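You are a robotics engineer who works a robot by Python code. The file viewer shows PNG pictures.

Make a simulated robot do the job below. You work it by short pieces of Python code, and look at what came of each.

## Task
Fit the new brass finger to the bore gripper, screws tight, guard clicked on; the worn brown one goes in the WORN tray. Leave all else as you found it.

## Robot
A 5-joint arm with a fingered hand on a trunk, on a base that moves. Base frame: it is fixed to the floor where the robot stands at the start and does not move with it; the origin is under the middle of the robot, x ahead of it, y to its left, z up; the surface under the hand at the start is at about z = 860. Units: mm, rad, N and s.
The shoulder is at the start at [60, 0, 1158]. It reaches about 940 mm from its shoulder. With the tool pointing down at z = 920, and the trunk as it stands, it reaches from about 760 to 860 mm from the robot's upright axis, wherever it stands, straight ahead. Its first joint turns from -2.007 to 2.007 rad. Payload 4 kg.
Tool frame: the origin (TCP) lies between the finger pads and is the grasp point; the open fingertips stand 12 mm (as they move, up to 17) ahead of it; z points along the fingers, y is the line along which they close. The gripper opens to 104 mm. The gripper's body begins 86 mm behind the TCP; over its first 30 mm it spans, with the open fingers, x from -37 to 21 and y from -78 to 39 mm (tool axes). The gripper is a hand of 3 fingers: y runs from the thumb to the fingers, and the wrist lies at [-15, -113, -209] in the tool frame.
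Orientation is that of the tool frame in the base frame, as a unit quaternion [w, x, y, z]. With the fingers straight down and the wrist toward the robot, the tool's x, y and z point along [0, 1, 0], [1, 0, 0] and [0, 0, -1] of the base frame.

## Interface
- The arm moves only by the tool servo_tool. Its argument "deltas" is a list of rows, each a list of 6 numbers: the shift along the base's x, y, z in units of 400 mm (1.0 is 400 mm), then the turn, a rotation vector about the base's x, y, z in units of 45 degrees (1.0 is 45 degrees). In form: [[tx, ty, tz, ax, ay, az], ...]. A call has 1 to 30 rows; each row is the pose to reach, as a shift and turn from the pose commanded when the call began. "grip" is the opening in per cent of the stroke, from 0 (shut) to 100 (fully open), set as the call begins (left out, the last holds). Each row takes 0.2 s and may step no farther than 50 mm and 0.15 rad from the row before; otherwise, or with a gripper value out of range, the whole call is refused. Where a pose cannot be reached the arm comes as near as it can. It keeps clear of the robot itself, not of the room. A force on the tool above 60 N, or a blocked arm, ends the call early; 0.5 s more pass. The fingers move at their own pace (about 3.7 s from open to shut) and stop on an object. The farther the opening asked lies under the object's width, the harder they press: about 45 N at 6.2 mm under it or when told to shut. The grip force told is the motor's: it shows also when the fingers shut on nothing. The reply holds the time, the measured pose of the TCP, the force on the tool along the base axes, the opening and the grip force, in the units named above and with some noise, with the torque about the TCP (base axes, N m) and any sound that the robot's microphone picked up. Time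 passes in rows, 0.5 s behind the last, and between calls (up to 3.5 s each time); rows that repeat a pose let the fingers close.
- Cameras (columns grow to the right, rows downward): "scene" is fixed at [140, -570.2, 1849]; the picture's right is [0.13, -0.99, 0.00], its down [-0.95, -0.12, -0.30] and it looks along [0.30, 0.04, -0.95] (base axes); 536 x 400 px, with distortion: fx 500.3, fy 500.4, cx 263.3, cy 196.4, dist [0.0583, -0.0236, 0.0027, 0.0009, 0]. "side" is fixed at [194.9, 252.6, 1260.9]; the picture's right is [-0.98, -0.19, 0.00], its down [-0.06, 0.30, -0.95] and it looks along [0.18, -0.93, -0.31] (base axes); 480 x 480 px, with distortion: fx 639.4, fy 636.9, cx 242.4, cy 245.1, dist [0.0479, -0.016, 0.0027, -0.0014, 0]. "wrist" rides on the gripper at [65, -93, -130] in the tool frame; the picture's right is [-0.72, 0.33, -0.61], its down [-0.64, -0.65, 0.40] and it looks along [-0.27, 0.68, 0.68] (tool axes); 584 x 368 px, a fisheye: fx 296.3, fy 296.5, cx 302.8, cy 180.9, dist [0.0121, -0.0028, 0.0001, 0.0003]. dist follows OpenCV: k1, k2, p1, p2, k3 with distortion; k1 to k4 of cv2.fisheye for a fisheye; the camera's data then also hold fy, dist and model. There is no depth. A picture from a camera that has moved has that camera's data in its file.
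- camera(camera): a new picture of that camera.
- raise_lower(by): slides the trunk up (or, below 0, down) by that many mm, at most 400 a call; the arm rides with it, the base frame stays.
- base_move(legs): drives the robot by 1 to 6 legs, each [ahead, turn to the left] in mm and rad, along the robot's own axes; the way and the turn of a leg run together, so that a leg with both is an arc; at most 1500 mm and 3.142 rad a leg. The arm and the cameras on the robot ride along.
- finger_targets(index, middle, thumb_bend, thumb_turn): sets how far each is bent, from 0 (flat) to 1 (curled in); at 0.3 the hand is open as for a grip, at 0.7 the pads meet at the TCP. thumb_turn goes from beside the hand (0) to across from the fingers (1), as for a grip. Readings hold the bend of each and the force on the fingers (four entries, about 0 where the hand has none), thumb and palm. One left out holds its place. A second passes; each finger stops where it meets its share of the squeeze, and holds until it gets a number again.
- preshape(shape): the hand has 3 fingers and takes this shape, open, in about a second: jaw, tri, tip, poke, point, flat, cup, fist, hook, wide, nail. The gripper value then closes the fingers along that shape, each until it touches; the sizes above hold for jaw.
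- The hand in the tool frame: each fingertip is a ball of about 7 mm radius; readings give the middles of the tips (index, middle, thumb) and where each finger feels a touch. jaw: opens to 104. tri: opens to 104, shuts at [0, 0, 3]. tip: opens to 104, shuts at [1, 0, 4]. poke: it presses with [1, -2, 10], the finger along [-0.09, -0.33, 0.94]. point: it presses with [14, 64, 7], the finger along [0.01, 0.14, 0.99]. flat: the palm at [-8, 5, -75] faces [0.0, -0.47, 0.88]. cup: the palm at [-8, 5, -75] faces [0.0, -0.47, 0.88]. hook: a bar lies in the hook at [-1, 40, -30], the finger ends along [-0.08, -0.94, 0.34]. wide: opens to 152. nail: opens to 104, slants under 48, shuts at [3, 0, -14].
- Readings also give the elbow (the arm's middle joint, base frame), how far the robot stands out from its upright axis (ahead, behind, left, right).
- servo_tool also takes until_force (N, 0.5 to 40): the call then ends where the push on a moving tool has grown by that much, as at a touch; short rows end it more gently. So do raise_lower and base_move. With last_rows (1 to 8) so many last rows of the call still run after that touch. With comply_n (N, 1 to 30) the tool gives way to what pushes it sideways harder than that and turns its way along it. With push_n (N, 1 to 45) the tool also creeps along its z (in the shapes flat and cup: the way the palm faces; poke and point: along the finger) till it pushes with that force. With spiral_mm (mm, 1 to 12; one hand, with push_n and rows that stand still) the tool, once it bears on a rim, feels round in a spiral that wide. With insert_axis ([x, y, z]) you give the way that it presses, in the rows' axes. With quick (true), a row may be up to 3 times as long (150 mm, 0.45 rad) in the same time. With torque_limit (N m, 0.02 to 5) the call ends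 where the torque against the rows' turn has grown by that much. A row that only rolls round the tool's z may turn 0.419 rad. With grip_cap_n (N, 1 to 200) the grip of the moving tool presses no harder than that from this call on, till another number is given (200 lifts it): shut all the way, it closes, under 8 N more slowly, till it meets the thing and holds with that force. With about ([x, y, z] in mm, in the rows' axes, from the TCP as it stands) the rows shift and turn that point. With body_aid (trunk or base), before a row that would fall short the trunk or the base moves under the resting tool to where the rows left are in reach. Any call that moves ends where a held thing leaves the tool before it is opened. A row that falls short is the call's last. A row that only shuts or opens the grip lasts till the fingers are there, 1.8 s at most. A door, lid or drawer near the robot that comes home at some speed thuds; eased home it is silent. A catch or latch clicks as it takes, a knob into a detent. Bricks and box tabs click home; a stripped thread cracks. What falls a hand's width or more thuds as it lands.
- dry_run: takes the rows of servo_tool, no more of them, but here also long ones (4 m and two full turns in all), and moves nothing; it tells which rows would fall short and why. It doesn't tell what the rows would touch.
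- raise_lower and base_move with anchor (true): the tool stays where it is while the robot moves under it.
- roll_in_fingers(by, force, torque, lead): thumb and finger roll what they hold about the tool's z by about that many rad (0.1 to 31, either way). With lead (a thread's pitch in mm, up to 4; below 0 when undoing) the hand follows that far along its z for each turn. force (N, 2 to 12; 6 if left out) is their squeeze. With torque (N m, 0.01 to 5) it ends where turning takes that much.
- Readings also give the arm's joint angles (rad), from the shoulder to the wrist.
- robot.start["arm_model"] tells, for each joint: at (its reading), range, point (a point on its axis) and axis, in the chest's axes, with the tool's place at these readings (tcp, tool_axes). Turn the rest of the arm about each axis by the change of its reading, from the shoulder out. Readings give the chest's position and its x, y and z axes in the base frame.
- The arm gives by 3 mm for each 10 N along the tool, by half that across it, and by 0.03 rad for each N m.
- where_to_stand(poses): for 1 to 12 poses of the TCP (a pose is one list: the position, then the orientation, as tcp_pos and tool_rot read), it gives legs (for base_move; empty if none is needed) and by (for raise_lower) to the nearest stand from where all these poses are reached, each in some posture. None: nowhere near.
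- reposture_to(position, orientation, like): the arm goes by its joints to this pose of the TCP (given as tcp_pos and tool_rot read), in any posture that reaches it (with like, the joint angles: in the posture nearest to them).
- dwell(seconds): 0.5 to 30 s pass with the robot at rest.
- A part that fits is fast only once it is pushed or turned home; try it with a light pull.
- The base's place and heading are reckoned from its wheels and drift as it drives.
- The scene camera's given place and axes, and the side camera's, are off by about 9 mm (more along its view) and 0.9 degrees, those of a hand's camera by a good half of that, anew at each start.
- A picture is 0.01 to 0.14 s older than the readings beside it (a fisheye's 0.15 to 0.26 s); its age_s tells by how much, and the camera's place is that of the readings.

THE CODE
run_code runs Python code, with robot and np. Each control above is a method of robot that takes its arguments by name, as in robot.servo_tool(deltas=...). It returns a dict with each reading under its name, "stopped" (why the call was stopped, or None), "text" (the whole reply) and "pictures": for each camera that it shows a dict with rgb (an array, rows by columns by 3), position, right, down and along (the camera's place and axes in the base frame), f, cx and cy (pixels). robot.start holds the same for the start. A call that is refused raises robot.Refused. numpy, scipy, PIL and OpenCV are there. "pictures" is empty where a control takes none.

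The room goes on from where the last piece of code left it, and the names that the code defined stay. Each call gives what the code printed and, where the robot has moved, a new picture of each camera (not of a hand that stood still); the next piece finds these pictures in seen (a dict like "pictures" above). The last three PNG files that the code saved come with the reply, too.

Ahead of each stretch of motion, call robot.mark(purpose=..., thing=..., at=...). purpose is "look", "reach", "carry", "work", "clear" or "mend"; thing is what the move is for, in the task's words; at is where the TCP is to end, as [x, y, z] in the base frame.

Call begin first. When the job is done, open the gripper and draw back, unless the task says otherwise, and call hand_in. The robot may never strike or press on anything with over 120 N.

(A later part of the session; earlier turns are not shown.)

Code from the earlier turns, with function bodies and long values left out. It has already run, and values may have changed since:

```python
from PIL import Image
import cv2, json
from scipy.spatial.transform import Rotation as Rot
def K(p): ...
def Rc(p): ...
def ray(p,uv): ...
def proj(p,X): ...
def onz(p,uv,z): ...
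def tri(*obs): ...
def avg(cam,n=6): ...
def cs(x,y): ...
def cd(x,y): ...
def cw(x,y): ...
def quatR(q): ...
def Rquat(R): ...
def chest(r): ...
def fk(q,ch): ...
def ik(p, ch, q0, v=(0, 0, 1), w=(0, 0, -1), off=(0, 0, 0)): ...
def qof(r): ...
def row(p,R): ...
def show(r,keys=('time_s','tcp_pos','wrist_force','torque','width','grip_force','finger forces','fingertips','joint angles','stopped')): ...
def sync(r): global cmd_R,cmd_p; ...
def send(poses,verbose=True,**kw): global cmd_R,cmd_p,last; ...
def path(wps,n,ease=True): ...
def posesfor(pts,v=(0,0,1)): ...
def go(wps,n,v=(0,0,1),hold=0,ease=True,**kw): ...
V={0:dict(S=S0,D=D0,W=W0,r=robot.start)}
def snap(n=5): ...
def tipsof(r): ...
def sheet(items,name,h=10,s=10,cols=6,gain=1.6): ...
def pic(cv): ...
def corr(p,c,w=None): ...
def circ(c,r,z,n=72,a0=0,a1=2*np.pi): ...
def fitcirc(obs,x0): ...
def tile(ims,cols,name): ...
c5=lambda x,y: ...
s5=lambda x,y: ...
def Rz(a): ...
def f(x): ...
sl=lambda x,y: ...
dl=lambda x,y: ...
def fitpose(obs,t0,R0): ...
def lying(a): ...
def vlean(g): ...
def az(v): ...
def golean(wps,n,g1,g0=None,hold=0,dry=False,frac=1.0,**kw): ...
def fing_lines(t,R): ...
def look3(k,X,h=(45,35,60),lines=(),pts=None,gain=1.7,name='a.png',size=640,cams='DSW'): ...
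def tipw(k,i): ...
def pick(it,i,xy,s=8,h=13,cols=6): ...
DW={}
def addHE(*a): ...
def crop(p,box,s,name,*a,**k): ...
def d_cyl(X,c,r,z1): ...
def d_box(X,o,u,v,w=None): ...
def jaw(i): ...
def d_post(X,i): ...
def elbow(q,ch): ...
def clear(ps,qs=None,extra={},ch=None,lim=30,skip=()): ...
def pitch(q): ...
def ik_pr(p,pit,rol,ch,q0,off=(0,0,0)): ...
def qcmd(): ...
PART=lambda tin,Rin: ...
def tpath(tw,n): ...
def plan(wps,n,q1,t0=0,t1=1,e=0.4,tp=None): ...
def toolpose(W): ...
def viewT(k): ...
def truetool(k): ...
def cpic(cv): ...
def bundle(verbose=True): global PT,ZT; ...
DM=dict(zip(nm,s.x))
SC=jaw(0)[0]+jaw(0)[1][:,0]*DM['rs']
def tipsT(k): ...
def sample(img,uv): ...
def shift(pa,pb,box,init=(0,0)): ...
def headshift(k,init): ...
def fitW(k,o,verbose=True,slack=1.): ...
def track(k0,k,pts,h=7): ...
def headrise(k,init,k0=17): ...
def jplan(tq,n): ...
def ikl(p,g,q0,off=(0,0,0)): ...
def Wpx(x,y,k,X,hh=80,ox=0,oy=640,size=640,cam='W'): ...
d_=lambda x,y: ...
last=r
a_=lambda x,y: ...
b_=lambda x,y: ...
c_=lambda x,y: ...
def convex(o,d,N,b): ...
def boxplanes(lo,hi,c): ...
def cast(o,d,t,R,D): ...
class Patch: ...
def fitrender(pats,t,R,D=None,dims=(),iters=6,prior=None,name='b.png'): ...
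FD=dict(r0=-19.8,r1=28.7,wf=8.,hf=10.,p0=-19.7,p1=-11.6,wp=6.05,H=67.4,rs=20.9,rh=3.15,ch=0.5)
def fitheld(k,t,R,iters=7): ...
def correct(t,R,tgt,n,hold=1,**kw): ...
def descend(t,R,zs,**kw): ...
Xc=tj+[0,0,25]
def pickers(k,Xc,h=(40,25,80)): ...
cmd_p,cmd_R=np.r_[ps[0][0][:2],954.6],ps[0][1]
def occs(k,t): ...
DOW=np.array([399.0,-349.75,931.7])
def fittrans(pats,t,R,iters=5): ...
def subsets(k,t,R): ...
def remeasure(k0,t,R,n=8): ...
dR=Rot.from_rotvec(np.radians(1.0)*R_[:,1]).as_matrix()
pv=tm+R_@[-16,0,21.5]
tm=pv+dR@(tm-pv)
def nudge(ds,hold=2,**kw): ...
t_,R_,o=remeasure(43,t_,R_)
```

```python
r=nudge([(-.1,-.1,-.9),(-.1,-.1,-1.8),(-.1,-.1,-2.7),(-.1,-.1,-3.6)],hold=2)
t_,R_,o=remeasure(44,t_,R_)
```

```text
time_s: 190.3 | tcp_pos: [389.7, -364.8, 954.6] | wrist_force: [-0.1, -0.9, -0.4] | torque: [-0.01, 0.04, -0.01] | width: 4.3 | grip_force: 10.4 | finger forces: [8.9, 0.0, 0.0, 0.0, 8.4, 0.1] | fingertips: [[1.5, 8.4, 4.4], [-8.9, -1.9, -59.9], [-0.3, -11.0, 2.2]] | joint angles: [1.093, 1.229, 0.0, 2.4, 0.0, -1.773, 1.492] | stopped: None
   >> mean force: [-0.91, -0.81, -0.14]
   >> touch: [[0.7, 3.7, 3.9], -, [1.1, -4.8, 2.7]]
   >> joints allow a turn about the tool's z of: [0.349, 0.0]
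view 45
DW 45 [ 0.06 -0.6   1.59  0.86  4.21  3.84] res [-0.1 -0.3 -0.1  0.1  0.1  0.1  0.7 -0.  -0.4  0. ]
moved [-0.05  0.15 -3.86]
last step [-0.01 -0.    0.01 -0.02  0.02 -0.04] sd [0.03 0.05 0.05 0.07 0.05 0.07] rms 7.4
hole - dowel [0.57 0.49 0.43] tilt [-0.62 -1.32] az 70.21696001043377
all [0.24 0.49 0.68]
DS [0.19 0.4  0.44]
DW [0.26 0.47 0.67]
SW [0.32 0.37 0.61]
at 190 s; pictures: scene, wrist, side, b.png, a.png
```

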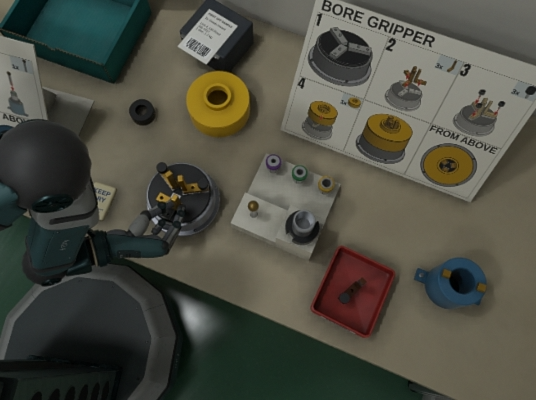

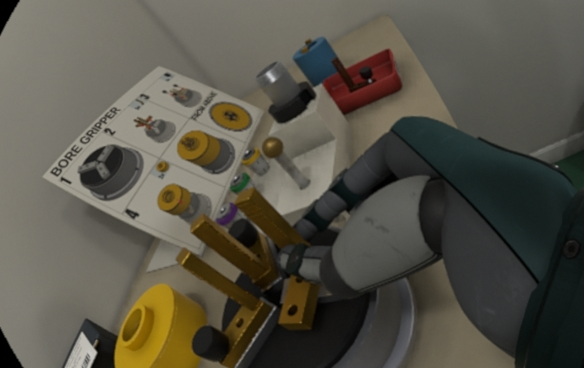

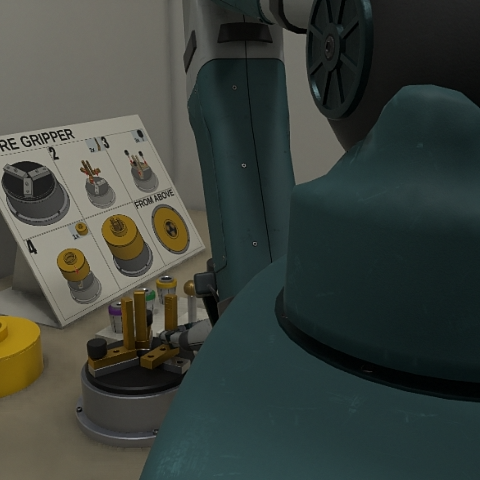

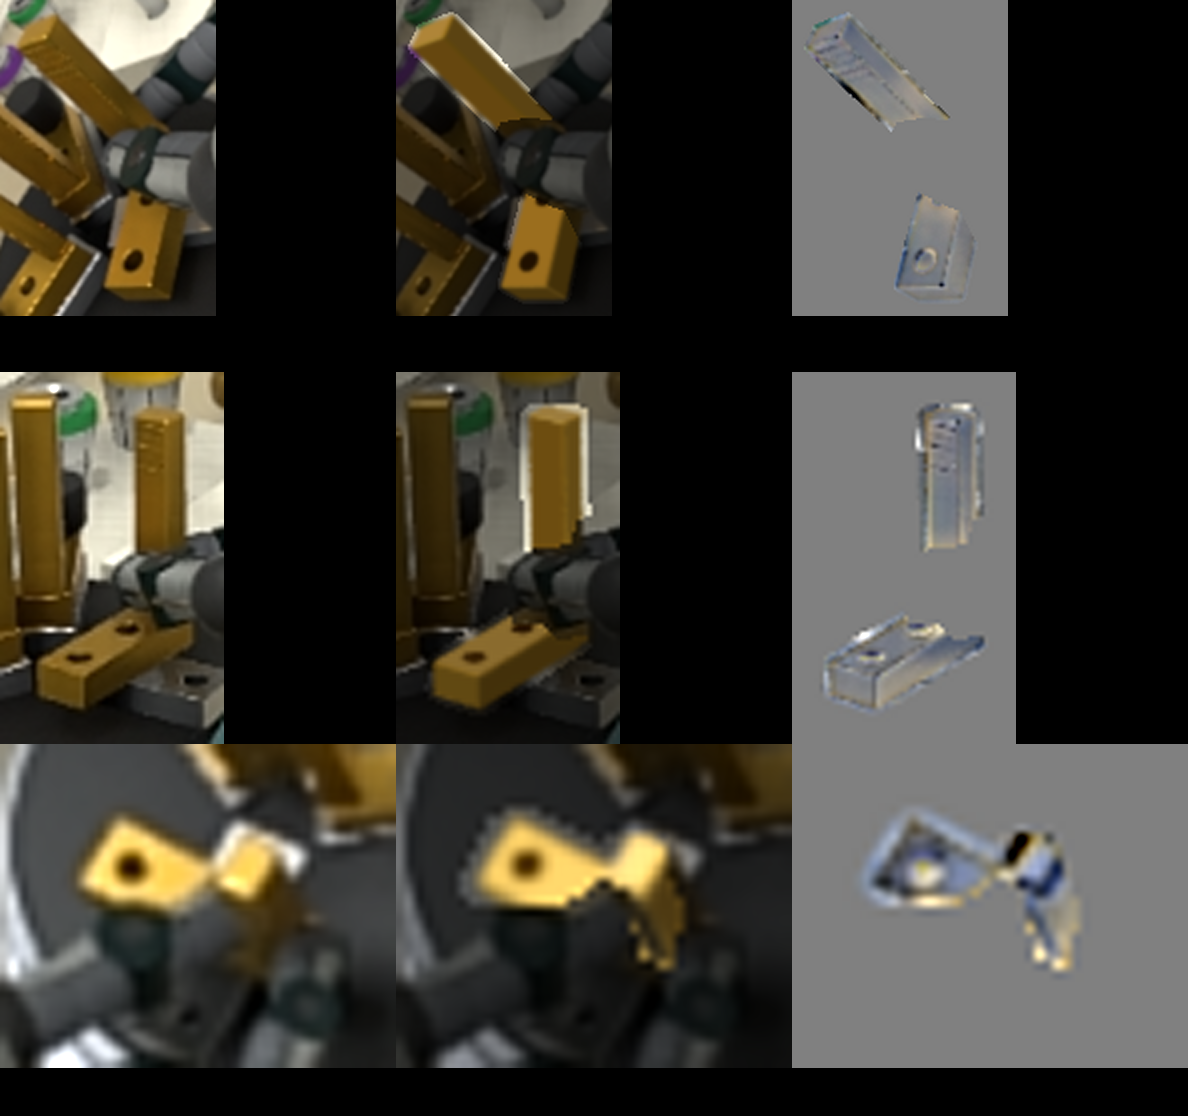

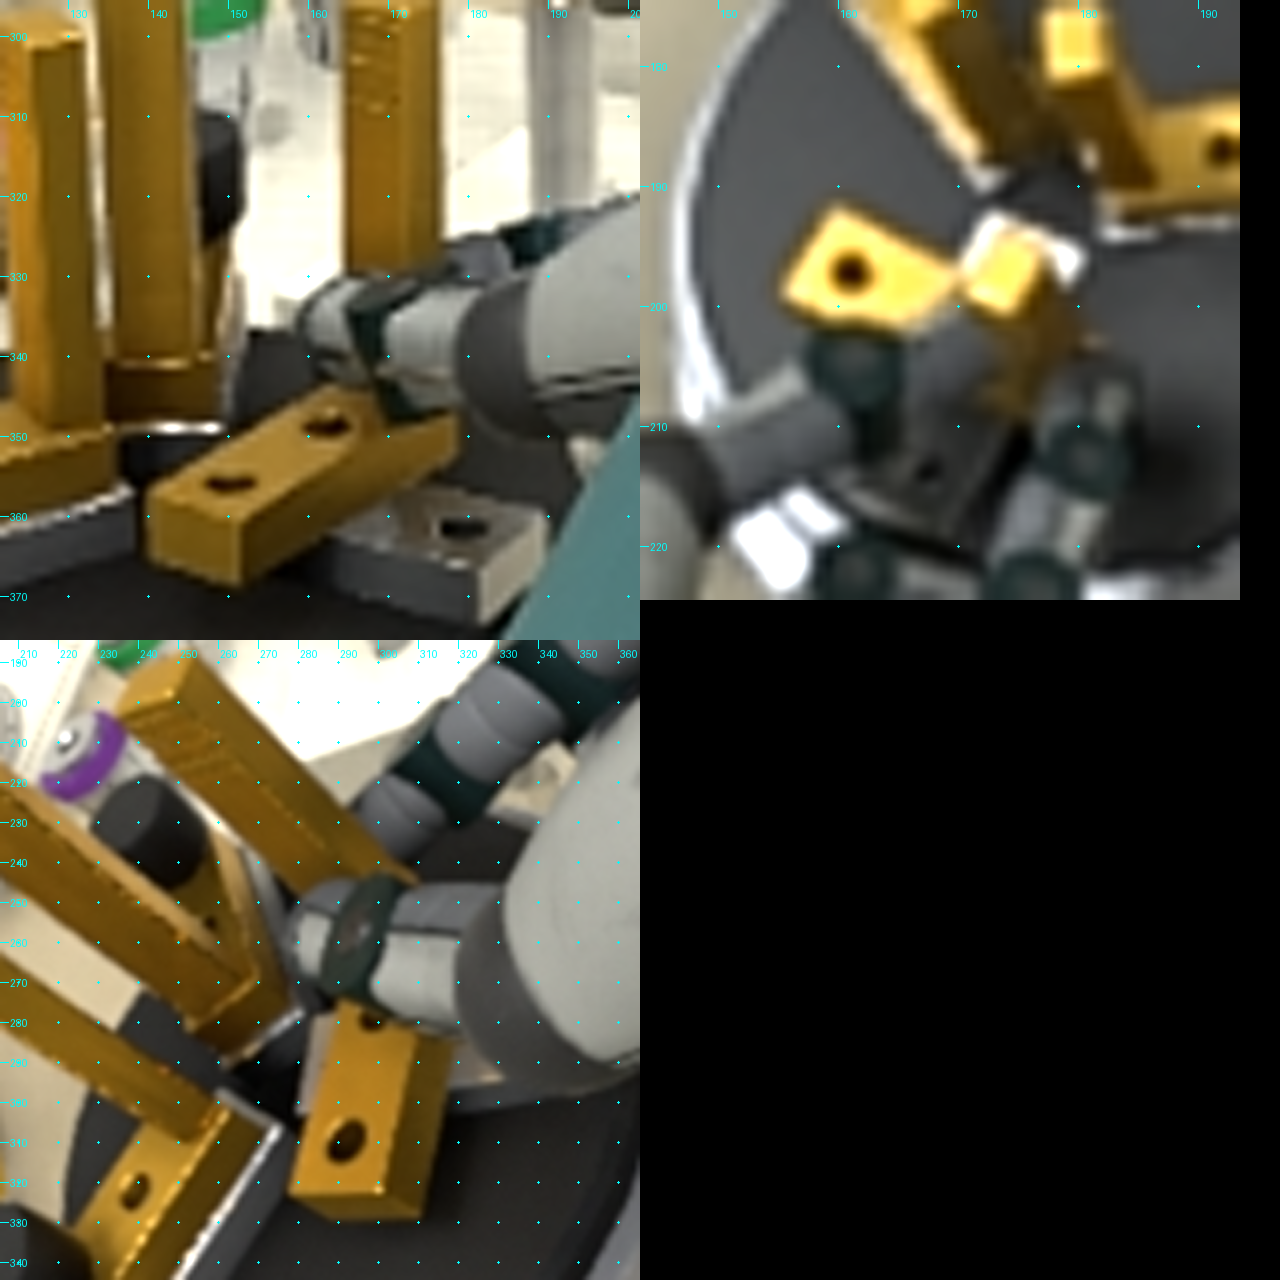

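```python
DOW2=np.array([399.1,-349.6,931.9])
vv=cmd_R.T@[0,0,-1.];ch=chest(last);IB=np.array([0,22.,4])
def pushpose(a,er=-15.7,et=13.3,q0=None,z=25):
    X=DOW2+Rz(np.radians(a))@[er,et,z]+OFFH
    q,e=ik(X,ch,qcmd() if q0 is None else q0,vv,off=IB);assert e<.1,(e,q);return q
OFFH=cmd_p-truetool(45)[0];print(OFFH)
seq=[(70,-37,8),(70,-34,15),(70,-25,18),(70,-17,17.5),(72,-15.7,14.5)]+[(a,-15.7,13.6) for a in(80,90,100,110,120,130,138,144,148)]
qs=[pushpose(*s) for s in seq];ps=[fk(q,ch) for q in qs];print(np.array(qs).max(0),ps[0][0],cmd_p)
clear(ps,qs,{'itip':((0,22,4),8),'idip':((3,30,-11),10),'ipip':((7,40,-33),11),'ttip':((0,-24,3),9),'tip':((0,-30,-15),11),'tmcp':((0,-40,-45),13)})
robot.mark(purpose='work',thing='new brass finger',at=list(fk(pushpose(165.2),ch)[0]))
r=send([(cmd_p,cmd_R)],grip=31)
r=send(ps+[ps[-1]])
v=snap(8);k=max(V);fitW(k,track(37,k,[PT[n] for n in('dh2','f2','yellow','ball','cardTR')],h=6),slack=2)
look3(k,Xc,h=(40,25,80),gain=2)
```

```text
[ 0.14  1.12 -0.29]
[ 1.1   1.24  2.47 -1.77  1.49] [ 385.19 -359.29  960.09] [ 389.42 -363.49  953.2 ]
{'body': (22.0, 'mpip', 13), 'post1': (10.1, 'itip', 13), 'post2': (10.8, 'ttip', 13), 'scr2': (22.7, 'ttip', 13)}
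time_s: 191.5 | tcp_pos: [389.8, -364.7, 954.7] | wrist_force: [0.3, 0.5, -0.6] | torque: [0.01, 0.02, -0.03] | width: 34.4 | grip_force: 0.0 | finger forces: [0.1, 0.0, 0.1, 0.0, 0.0, 0.0] | fingertips: [[-0.1, 22.7, 3.8], [-9.0, -4.4, -49.1], [0.2, -25.0, 2.5]] | joint angles: [1.093, 1.229, 0.0, 2.402, 0.0, -1.773, 1.492] | stopped: None
   >> mean force: [-0.29, -0.07, -0.13]
   >> joints allow a turn about the tool's z of: [0.349, 0.0]
time_s: 194.7 | tcp_pos: [409.8, -347.1, 959.7] | wrist_force: [0.5, 0.2, 0.6] | torque: [0.0, -0.03, -0.01] | width: 34.5 | grip_force: 0.1 | finger forces: [0.4, 0.1, 0.1, 0.1, 0.0, 0.0] | fingertips: [[-0.3, 24.0, 4.1], [-9.3, -4.1, -47.6], [0.2, -25.0, 2.5]] | joint angles: [1.031, 1.208, 0.0, 2.423, 0.0, -1.773, 1.494] | stopped: None
   >> touch: [[0.2, 18.6, 6.3], -, -]
   >> joints allow a turn about the tool's z of: [0.349, 0.0]
view 46
DW 46 [-5.96 15.98 11.38 26.82 -2.09 -2.68] res [ -0.4 198.5   0.1 -11.    3.5  -5.5   0.2   0.4  -1.5   0.2]
at 195 s; pictures: scene, wrist, side, a.png
```

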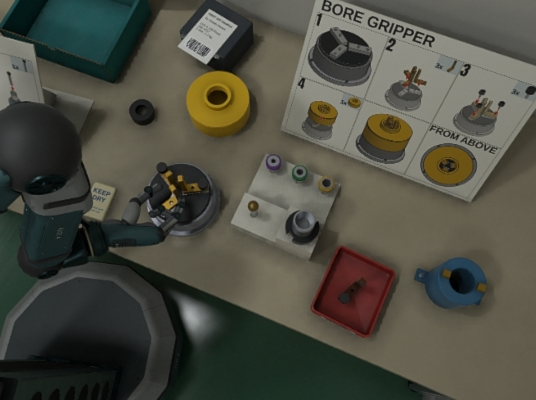

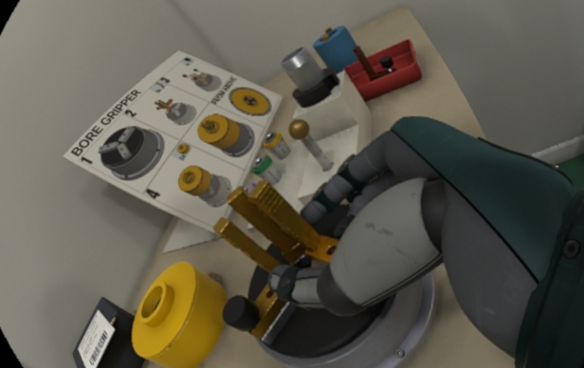

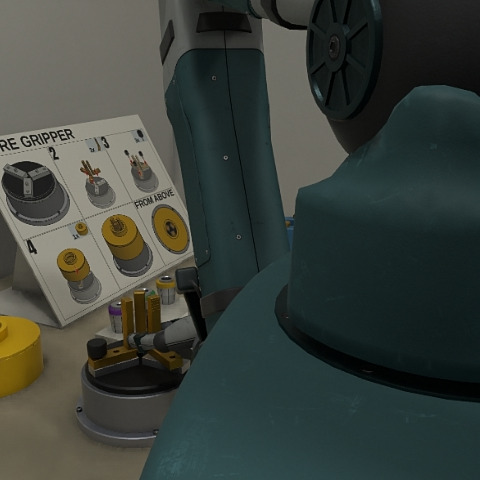

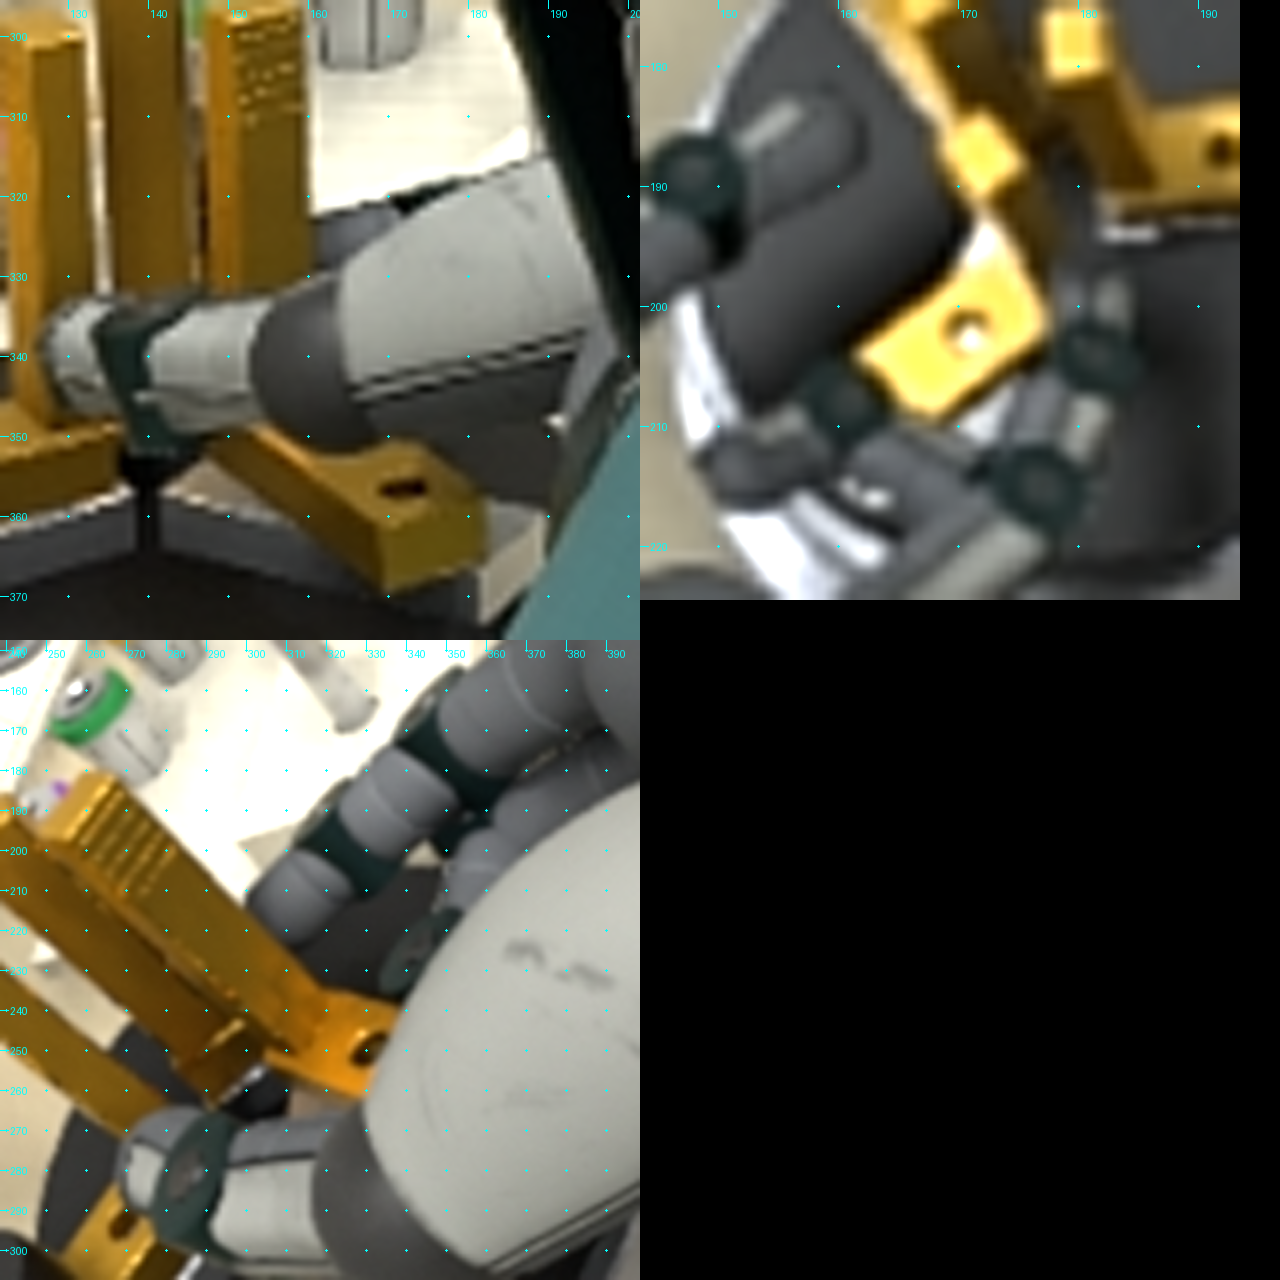

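```python
import inspect
try:
    del DW[46]
except Exception as e: print(e)
print(FD)
print(max(V))
```

```text
{'r0': -19.8, 'r1': 28.7, 'wf': 8.0, 'hf': 10.0, 'p0': -19.7, 'p1': -11.6, 'wp': 6.05, 'H': 67.4, 'rs': 20.9, 'rh': 3.15, 'ch': 0.5}
46
at 195 s; pictures: none, as the robot has not moved
```

```python
tj,Rj=jaw(0)
print(tj,DOW2,np.degrees(DM['az']),DM)
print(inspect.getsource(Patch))
look3(46,tj+[0,0,25],h=(50,30,80),lines=fing_lines(np.r_[DOW2[:2],931.9],Rz(np.radians(143))),name='a.png',cams='DS')
look3(46,tj+[0,0,25],h=(50,30,80),name='b.png',cams='DS')
look3(5,tj+[0,0,25],h=(50,30,80),name='c.png',cams='DS')
```

```text
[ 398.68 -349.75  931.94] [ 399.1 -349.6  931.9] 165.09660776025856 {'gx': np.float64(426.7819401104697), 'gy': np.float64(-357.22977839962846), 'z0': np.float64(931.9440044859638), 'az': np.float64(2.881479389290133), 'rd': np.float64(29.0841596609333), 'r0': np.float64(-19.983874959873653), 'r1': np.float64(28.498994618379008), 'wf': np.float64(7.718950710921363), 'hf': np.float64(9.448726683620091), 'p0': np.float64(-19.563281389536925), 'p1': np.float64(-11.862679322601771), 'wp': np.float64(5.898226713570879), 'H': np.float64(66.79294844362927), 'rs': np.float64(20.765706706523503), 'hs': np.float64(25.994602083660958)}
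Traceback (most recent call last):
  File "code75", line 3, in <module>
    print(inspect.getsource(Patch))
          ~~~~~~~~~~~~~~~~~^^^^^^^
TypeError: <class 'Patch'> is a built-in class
at 195 s; pictures: none, as the robot has not moved
```

```python
look3(46,tj+[0,0,25],h=(50,30,80),lines=fing_lines(np.r_[DOW2[:2],931.9],Rz(np.radians(143))),name='a.png',cams='DS')
look3(46,tj+[0,0,25],h=(50,30,80),name='b.png',cams='DSW')
look3(5,tj+[0,0,25],h=(50,30,80),name='c.png',cams='DS')
```

```text
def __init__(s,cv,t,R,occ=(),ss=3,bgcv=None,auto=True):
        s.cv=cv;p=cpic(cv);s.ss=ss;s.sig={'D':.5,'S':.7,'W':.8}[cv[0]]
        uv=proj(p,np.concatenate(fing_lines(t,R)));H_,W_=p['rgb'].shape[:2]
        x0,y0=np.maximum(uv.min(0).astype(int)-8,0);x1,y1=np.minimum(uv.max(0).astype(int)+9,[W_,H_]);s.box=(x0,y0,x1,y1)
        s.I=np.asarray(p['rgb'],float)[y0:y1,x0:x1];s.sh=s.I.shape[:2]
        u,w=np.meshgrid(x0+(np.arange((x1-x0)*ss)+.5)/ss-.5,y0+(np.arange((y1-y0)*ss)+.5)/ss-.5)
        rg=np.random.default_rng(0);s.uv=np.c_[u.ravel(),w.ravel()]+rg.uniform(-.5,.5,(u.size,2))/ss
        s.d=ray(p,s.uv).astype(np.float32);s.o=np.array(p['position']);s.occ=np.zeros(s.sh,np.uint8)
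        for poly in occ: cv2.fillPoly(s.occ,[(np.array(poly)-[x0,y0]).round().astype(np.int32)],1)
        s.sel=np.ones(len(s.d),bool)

at 195 s; pictures: a.png, b.png, c.png
```

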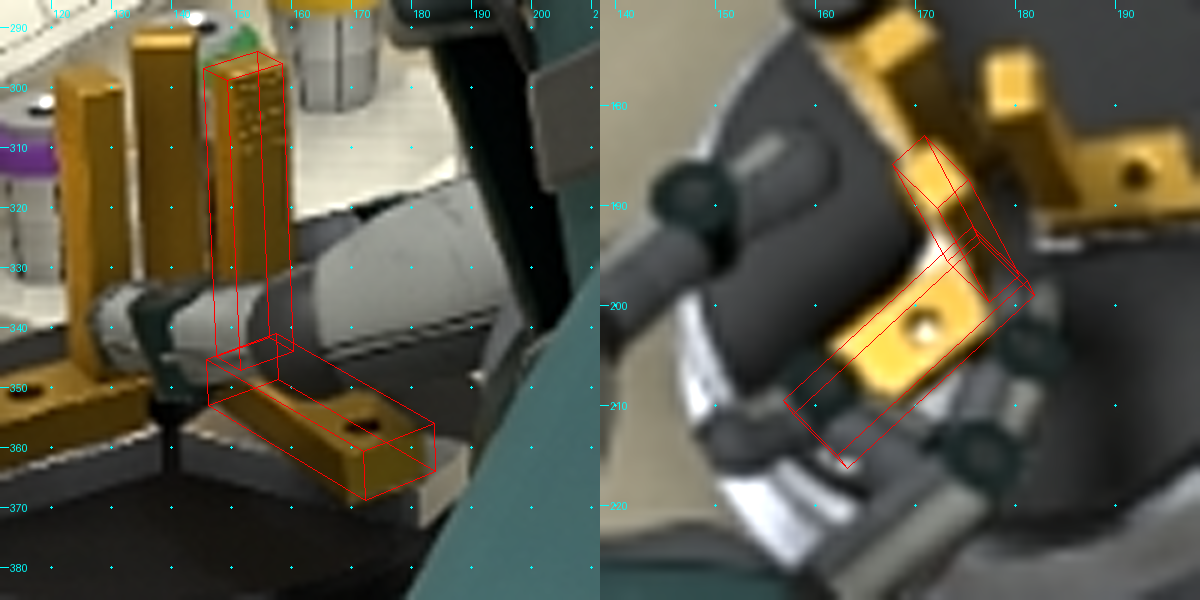

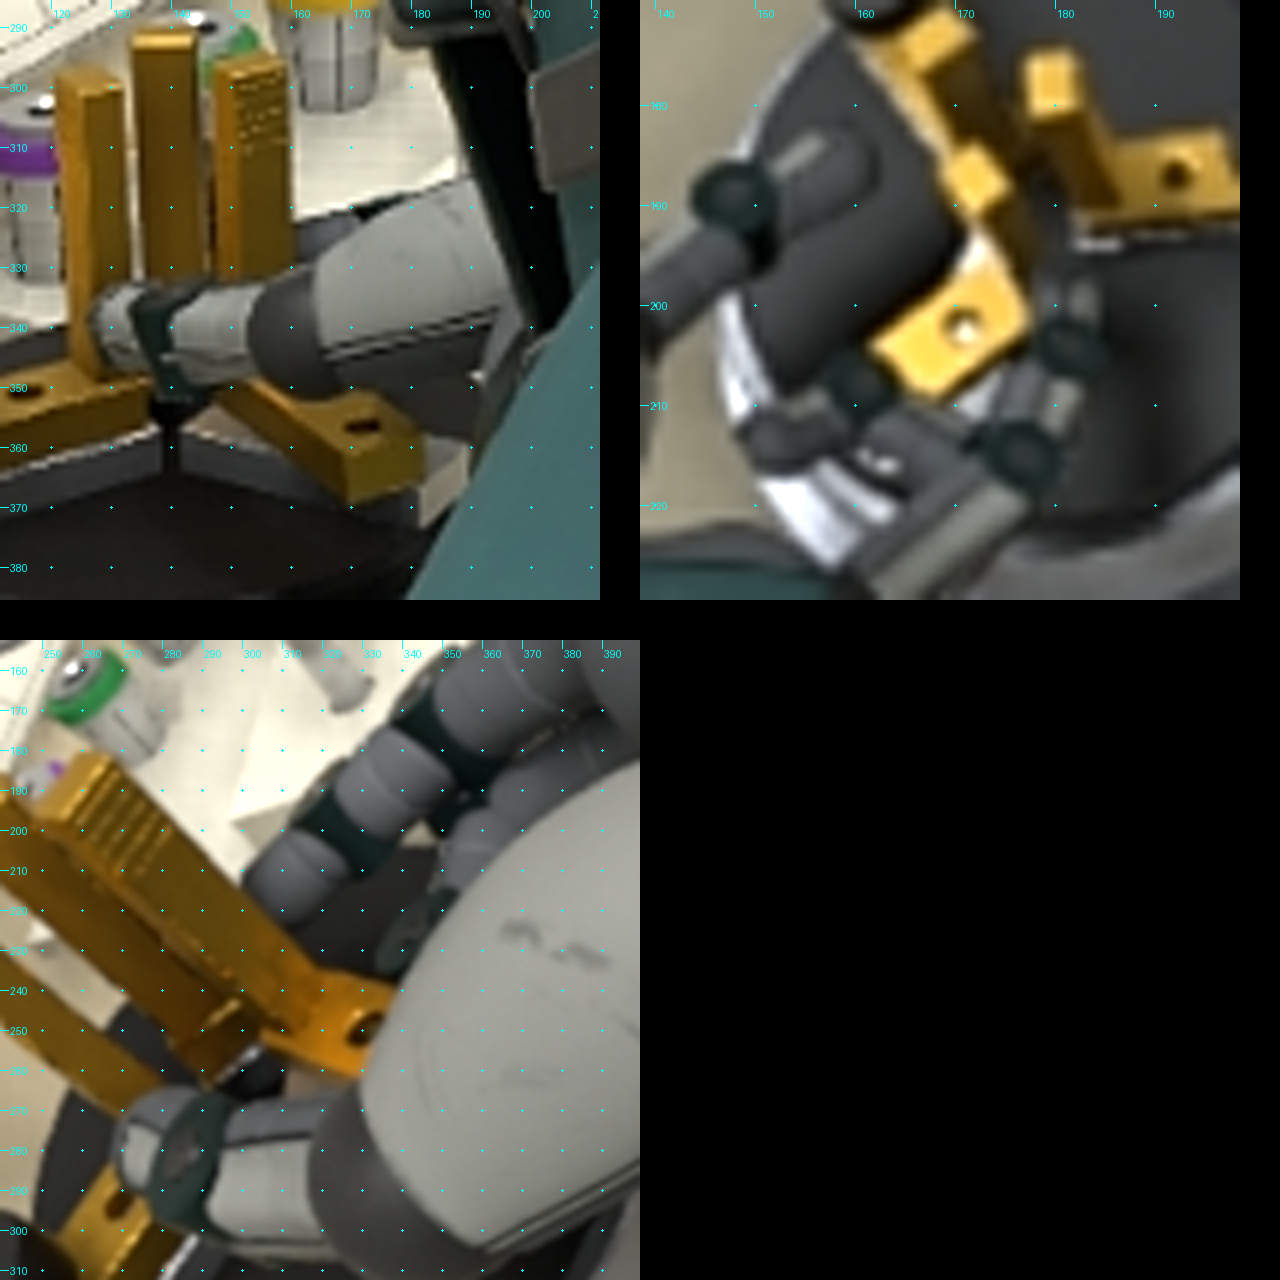

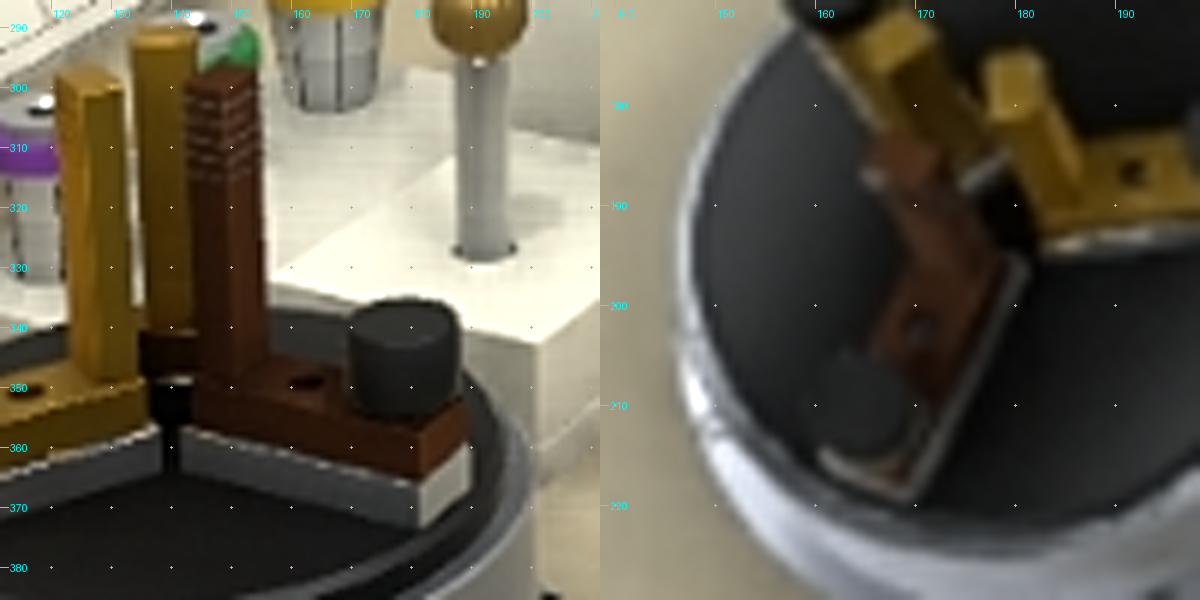

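```python
def fitaz(k,a0,occD,occS=None,free=True,name='b.png'):
    t=DOW2.copy();a=np.radians(a0)
    pats=[Patch('D%d'%k,t,Rz(a),occD)]
    if occS is not None: pats.append(Patch('S%d'%k,t,Rz(a),occS))
    n=4 if free else 1
    def ap(x):
        x=np.r_[x,0,0,0];return t+x[1:4],Rz(a+x[0]/25),FD
    for it in range(7):
        for P in pats:P.prep(t,Rz(a),FD)
        F=lambda x:np.concatenate([P.res(*ap(x)) for P in pats])
        r0=F(np.zeros(n));h=.3;J=np.stack([(F(h*e)-F(-h*e))/(2*h) for e in np.eye(n)],1)
        w=1/(1+(r0/10)**2);A=J.T@(J*w[:,None]);Pr=np.diag([0,2000,2000,2000][:n]);x=-np.linalg.solve(A+np.eye(n)*200+Pr,J.T@(w*r0)+Pr@np.r_[0,t-DOW2][:n])
        x=np.r_[x,0,0,0]*(1.4 if it<6 else 1);t=t+x[1:4];a+=x[0]/25
    print('az',np.degrees(a).round(2),'dt',t-DOW2,'last',x[:4],'rms',r0.std().round(1),'hole err',(t+Rz(a)@[FD['rs'],0,0]-SC))
    ims=[]
    for P in pats:
        P.prep(t,Rz(a),FD);M=P.res(t,Rz(a),FD,True);M=np.where(P.m[...,None],M,P.I*.5);sc=max(1,min(420//P.sh[1],500//P.sh[0]))
        for b in(P.I*1.7,M*1.7,128+3*(M-P.I)*P.m[...,None]): ims.append(Image.fromarray(np.clip(cv2.resize(b,None,fx=sc,fy=sc,interpolation=cv2.INTER_CUBIC),0,255).astype(np.uint8)))
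    tile(ims,3,name)
    return t,np.degrees(a)
occD=[[(120,329),(160,328),(165,322),(200,315),(200,342),(170,350),(163,353),(150,352),(143,355),(120,350)],[(120,285),(145,285),(146,335),(120,335)]]
occS=[[(150,203),(162,203),(166,210),(171,211),(178,200),(178,195),(190,195),(190,225),(150,225)],[(160,170),(190,170),(190,193),(178,192),(173,183),(168,184),(160,184)]]
t46,a46=fitaz(46,139,occD,occS)
t46,a46=fitaz(46,139,occD,None,free=False,name='c.png')
print(last['fingertips'],last.get('text'))
print('IB',IB,'OFFH',OFFH,'vv',vv)
p=np.array(last['tcp_pos']);
Rm=Rot.from_quat(np.roll(last['tool_rot'],-1)).as_matrix()
for nm,tp in zip('imt',last['fingertips']):
    X=p+Rm@tp-OFFH; print(nm,X,Rz(np.radians(a46)).T@(X-DOW2))
```

```text
az 138.74 dt [ 0.15  0.24 -0.43] last [-0.01  0.    0.01  0.01] rms 11.9 hole err [ 4.93  8.84 -0.47]
az 139.16 dt [0. 0. 0.] last [-0.  0.  0.  0.] rms 9.3 hole err [ 4.68  8.48 -0.04]
[[-0.3, 24.0, 4.1], [-9.3, -4.1, -47.6], [0.2, -25.0, 2.5]] time_s: 194.7
tcp_pos: [409.8, -347.1, 959.7]
tool_rot: [0.074, 0.774, -0.188, 0.6]
wrist_force: [0.5, 0.2, 0.6]
torque: [0.0, -0.03, -0.01]
width: 34.5
grip_force: 0.1
shape: tip
bend: [0.57, 0.93, 0.56, 1.0]
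finger forces: [0.4, 0.1, 0.1, 0.1, 0.0, 0.0]
fingertips: [[-0.3, 24.0, 4.1], [-9.3, -4.1, -47.6], [0.2, -25.0, 2.5]]
touch: [[0.2, 18.6, 6.3], -, -]
joint angles: [1.031, 1.208, 0.0, 2.423, 0.0, -1.773, 1.494]
elbow: [329.2, -286.2, 1346.3]
joints allow a turn about the tool's z of: [0.349, 0.0]
trunk travel left (down, up): [-773.0, 217.0]
robot x, y, heading: [101.1, -0.7, -0.002]
stands out: [335.0, 286.0, 326.0, 385.0]
chest position: [100.4, 0.0, 1259.7]
chest axes: [[1.0, 0.0, 0.0], [0.0, 1.0, 0.0001], [0.0, -0.0001, 1.0]]
IB [ 0. 22.  4.] OFFH [ 0.14  1.12 -0.29] vv [-0.96  0.11  0.27]
i [ 404.17 -371.6   955.93] [-18.22  13.32  24.03]
m [ 366.38 -326.38  964.35] [39.94  3.84 32.45]
t [ 421.45 -326.16  962.28] [ -1.57 -32.35  30.38]
at 195 s; pictures: b.png, c.png
```

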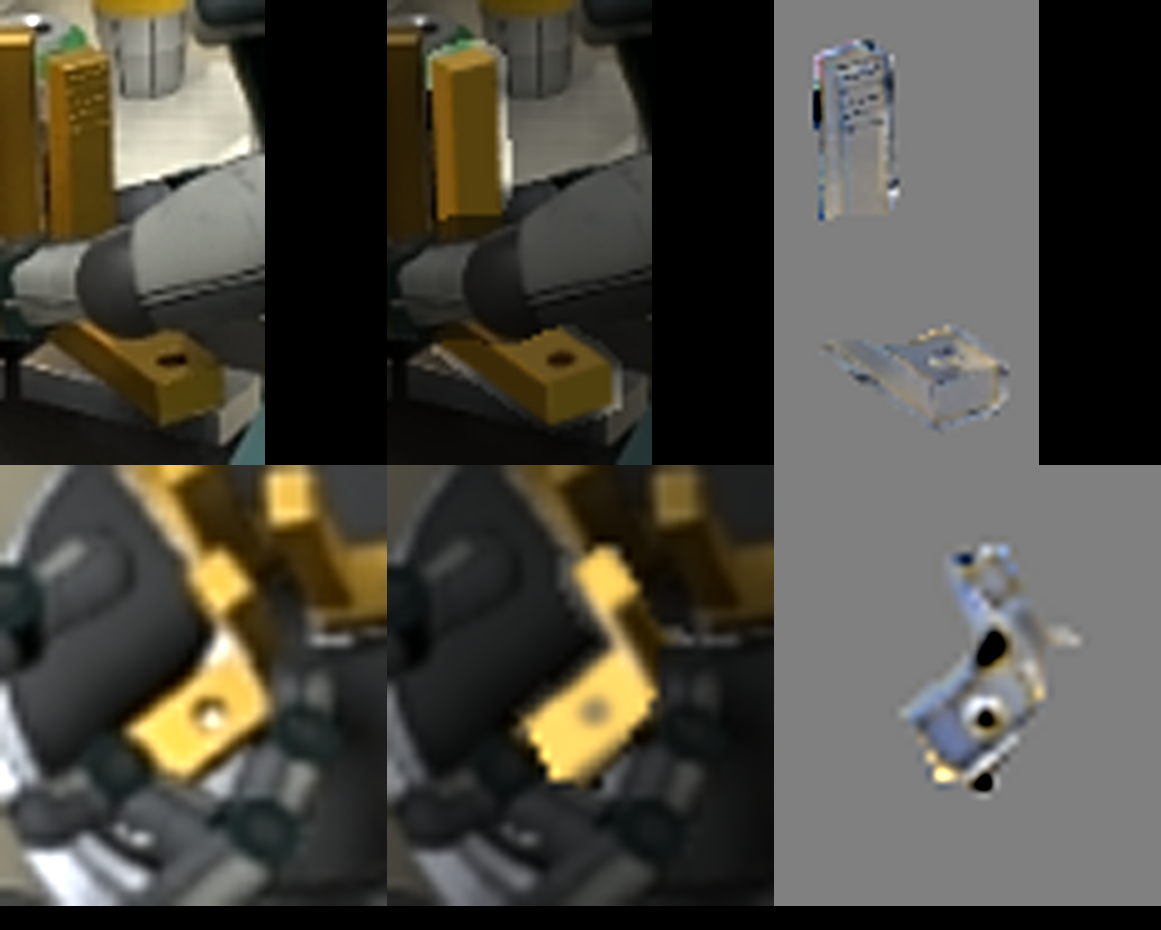

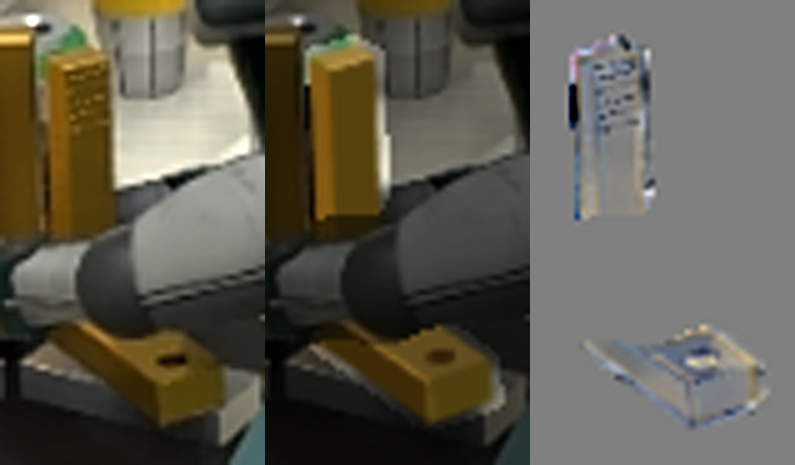

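```python
IB=np.array([-0.3,24.0,4.1])
X=cmd_p+cmd_R@IB-OFFH;e0=Rz(np.radians(139)).T@(X-DOW2);print(e0)
ch=chest(last)
qs=[];q=None
for i,a in enumerate(np.linspace(139,161,7)[1:]):
    q=pushpose(a,e0[0]+(-16.5-e0[0])*(i+1)/6,e0[1],q,e0[2]);qs.append(q)
ps=[fk(q,ch) for q in qs];print(ps[-1][0],qs[-1])
robot.mark(purpose='work',thing='new brass finger',at=ps[-1][0].round(1).tolist())
r=send(ps+[ps[-1]]);print(r['fingertips'],r.get('touch'))
snap();k=max(V)
look3(k,tj+[0,0,25],h=(50,30,80),name='a.png')
```

```text
[-18.27  12.82  24.47]
[ 415.72 -342.5   960.09] [ 1.02  1.21  2.43 -1.77  1.49]
time_s: 196.6 | tcp_pos: [415.3, -344.2, 960.4] | wrist_force: [-0.1, -0.7, 0.1] | torque: [0.04, 0.0, 0.0] | width: 33.8 | grip_force: 0.0 | finger forces: [0.4, 0.0, 0.0, 0.0, 0.0, 0.1] | fingertips: [[0.2, 22.5, 4.1], [-9.3, -4.1, -47.6], [0.2, -25.0, 2.5]] | joint angles: [1.016, 1.208, 0.0, 2.423, 0.0, -1.773, 1.494] | stopped: None
   >> touch: [[-0.5, 15.9, 1.9], -, -]
   >> joints allow a turn about the tool's z of: [0.349, 0.0]
[[0.2, 22.5, 4.1], [-9.3, -4.1, -47.6], [0.2, -25.0, 2.5]] [[-0.5, 15.9, 1.9], None, None]
view 47
at 197 s; pictures: scene, wrist, side, a.png
```

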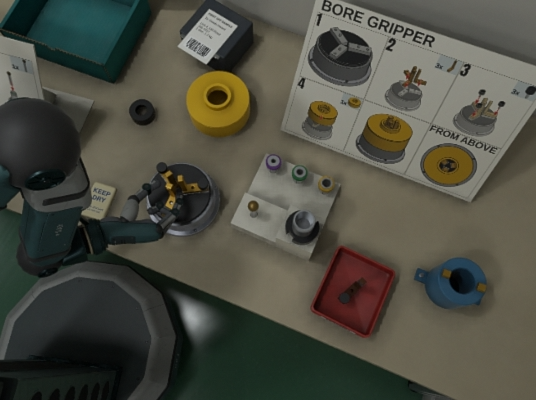

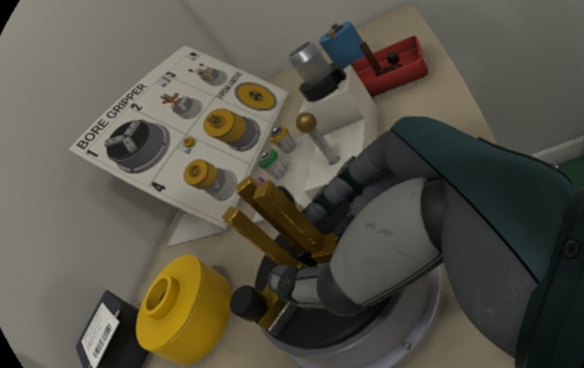

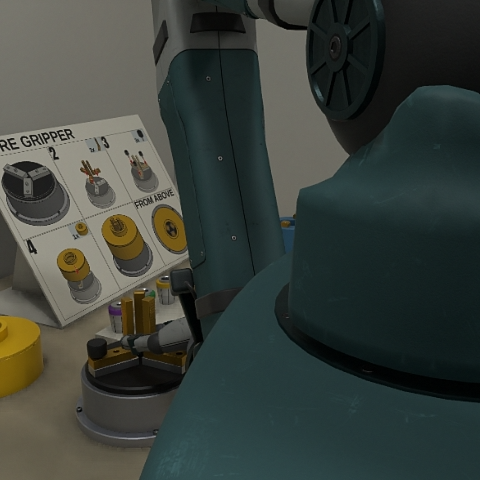

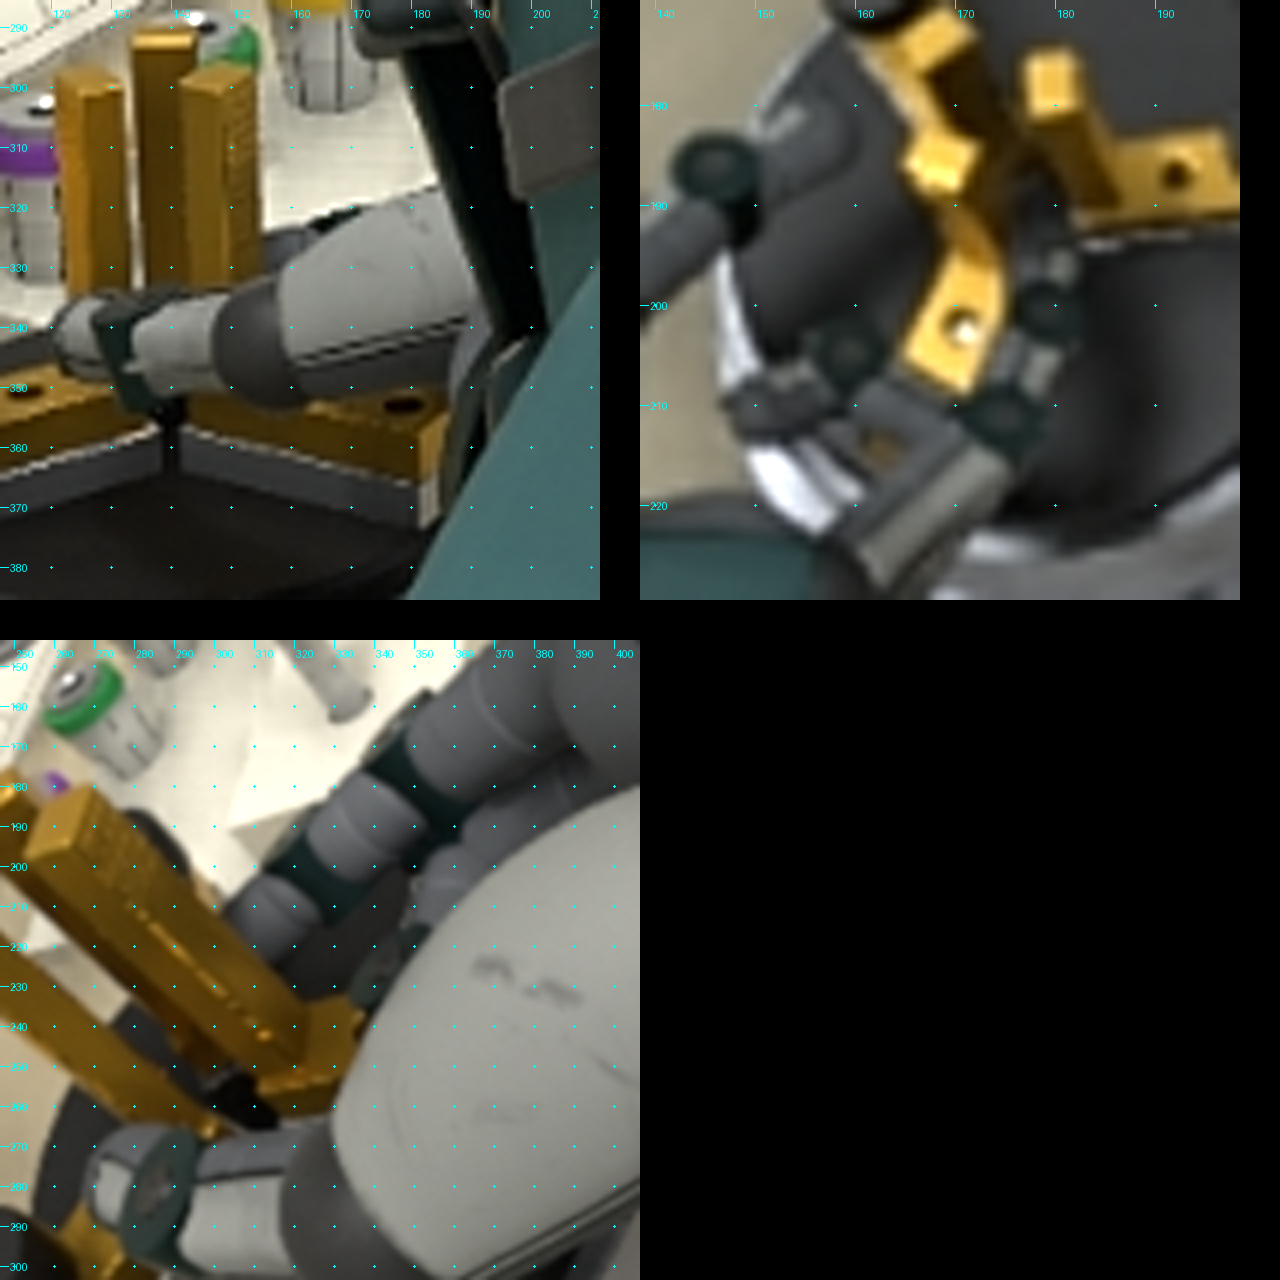

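```python
occD=[[(115,331),(155,330),(160,324),(200,315),(200,346),(170,351),(160,355),(150,354),(138,356),(115,350)],[(120,285),(145,285),(145,295),(141,297),(142,335),(120,335)],[(185,340),(200,340),(200,380),(184,380)]]
occS=[[(150,203),(163,203),(165,208),(171,210),(175,205),(176,190),(190,190),(190,225),(150,225)],[(160,170),(190,170),(190,193),(176,192),(173,183),(168,180),(160,182)]]
t47,a47=fitaz(47,165,occD,occS)
t47,a47=fitaz(47,165,occD,None,free=False,name='/tmp/c.bmp')
occ5=[[(167,333),(191,333),(191,352),(186,356),(170,357)],[(120,285),(145,285),(145,295),(141,297),(142,335),(120,335)]]
fitaz(5,165,occ5,None,free=False,name='/tmp/c.bmp')
fitaz(5,165,occ5+occD,None,free=False,name='/tmp/c.bmp')
ims=[]
for kk in(5,47):
    p=cpic('D%d'%kk)
    ims.append(crop(p,(135,290,165,320),20,'/tmp/t.png',2.2,grid=5))
    ims.append(crop(p,(165,345,195,375),20,'/tmp/t.png',2.5,grid=5))
tile(ims,2,'a.png')
```

```text
az 164.47 dt [ 0.06  0.47 -0.21] last [-0.   -0.    0.02  0.02] rms 11.5 hole err [ 0.41  0.88 -0.26]
az 165.24 dt [0. 0. 0.] last [0. 0. 0. 0.] rms 9.5 hole err [ 0.28  0.14 -0.04]
az 162.98 dt [0. 0. 0.] last [0.01 0.   0.   0.  ] rms 8.6 hole err [ 0.51  0.93 -0.04]
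az 162.81 dt [0. 0. 0.] last [0. 0. 0. 0.] rms 9.8 hole err [ 0.52  0.99 -0.04]
at 197 s; pictures: b.png, a.png
```

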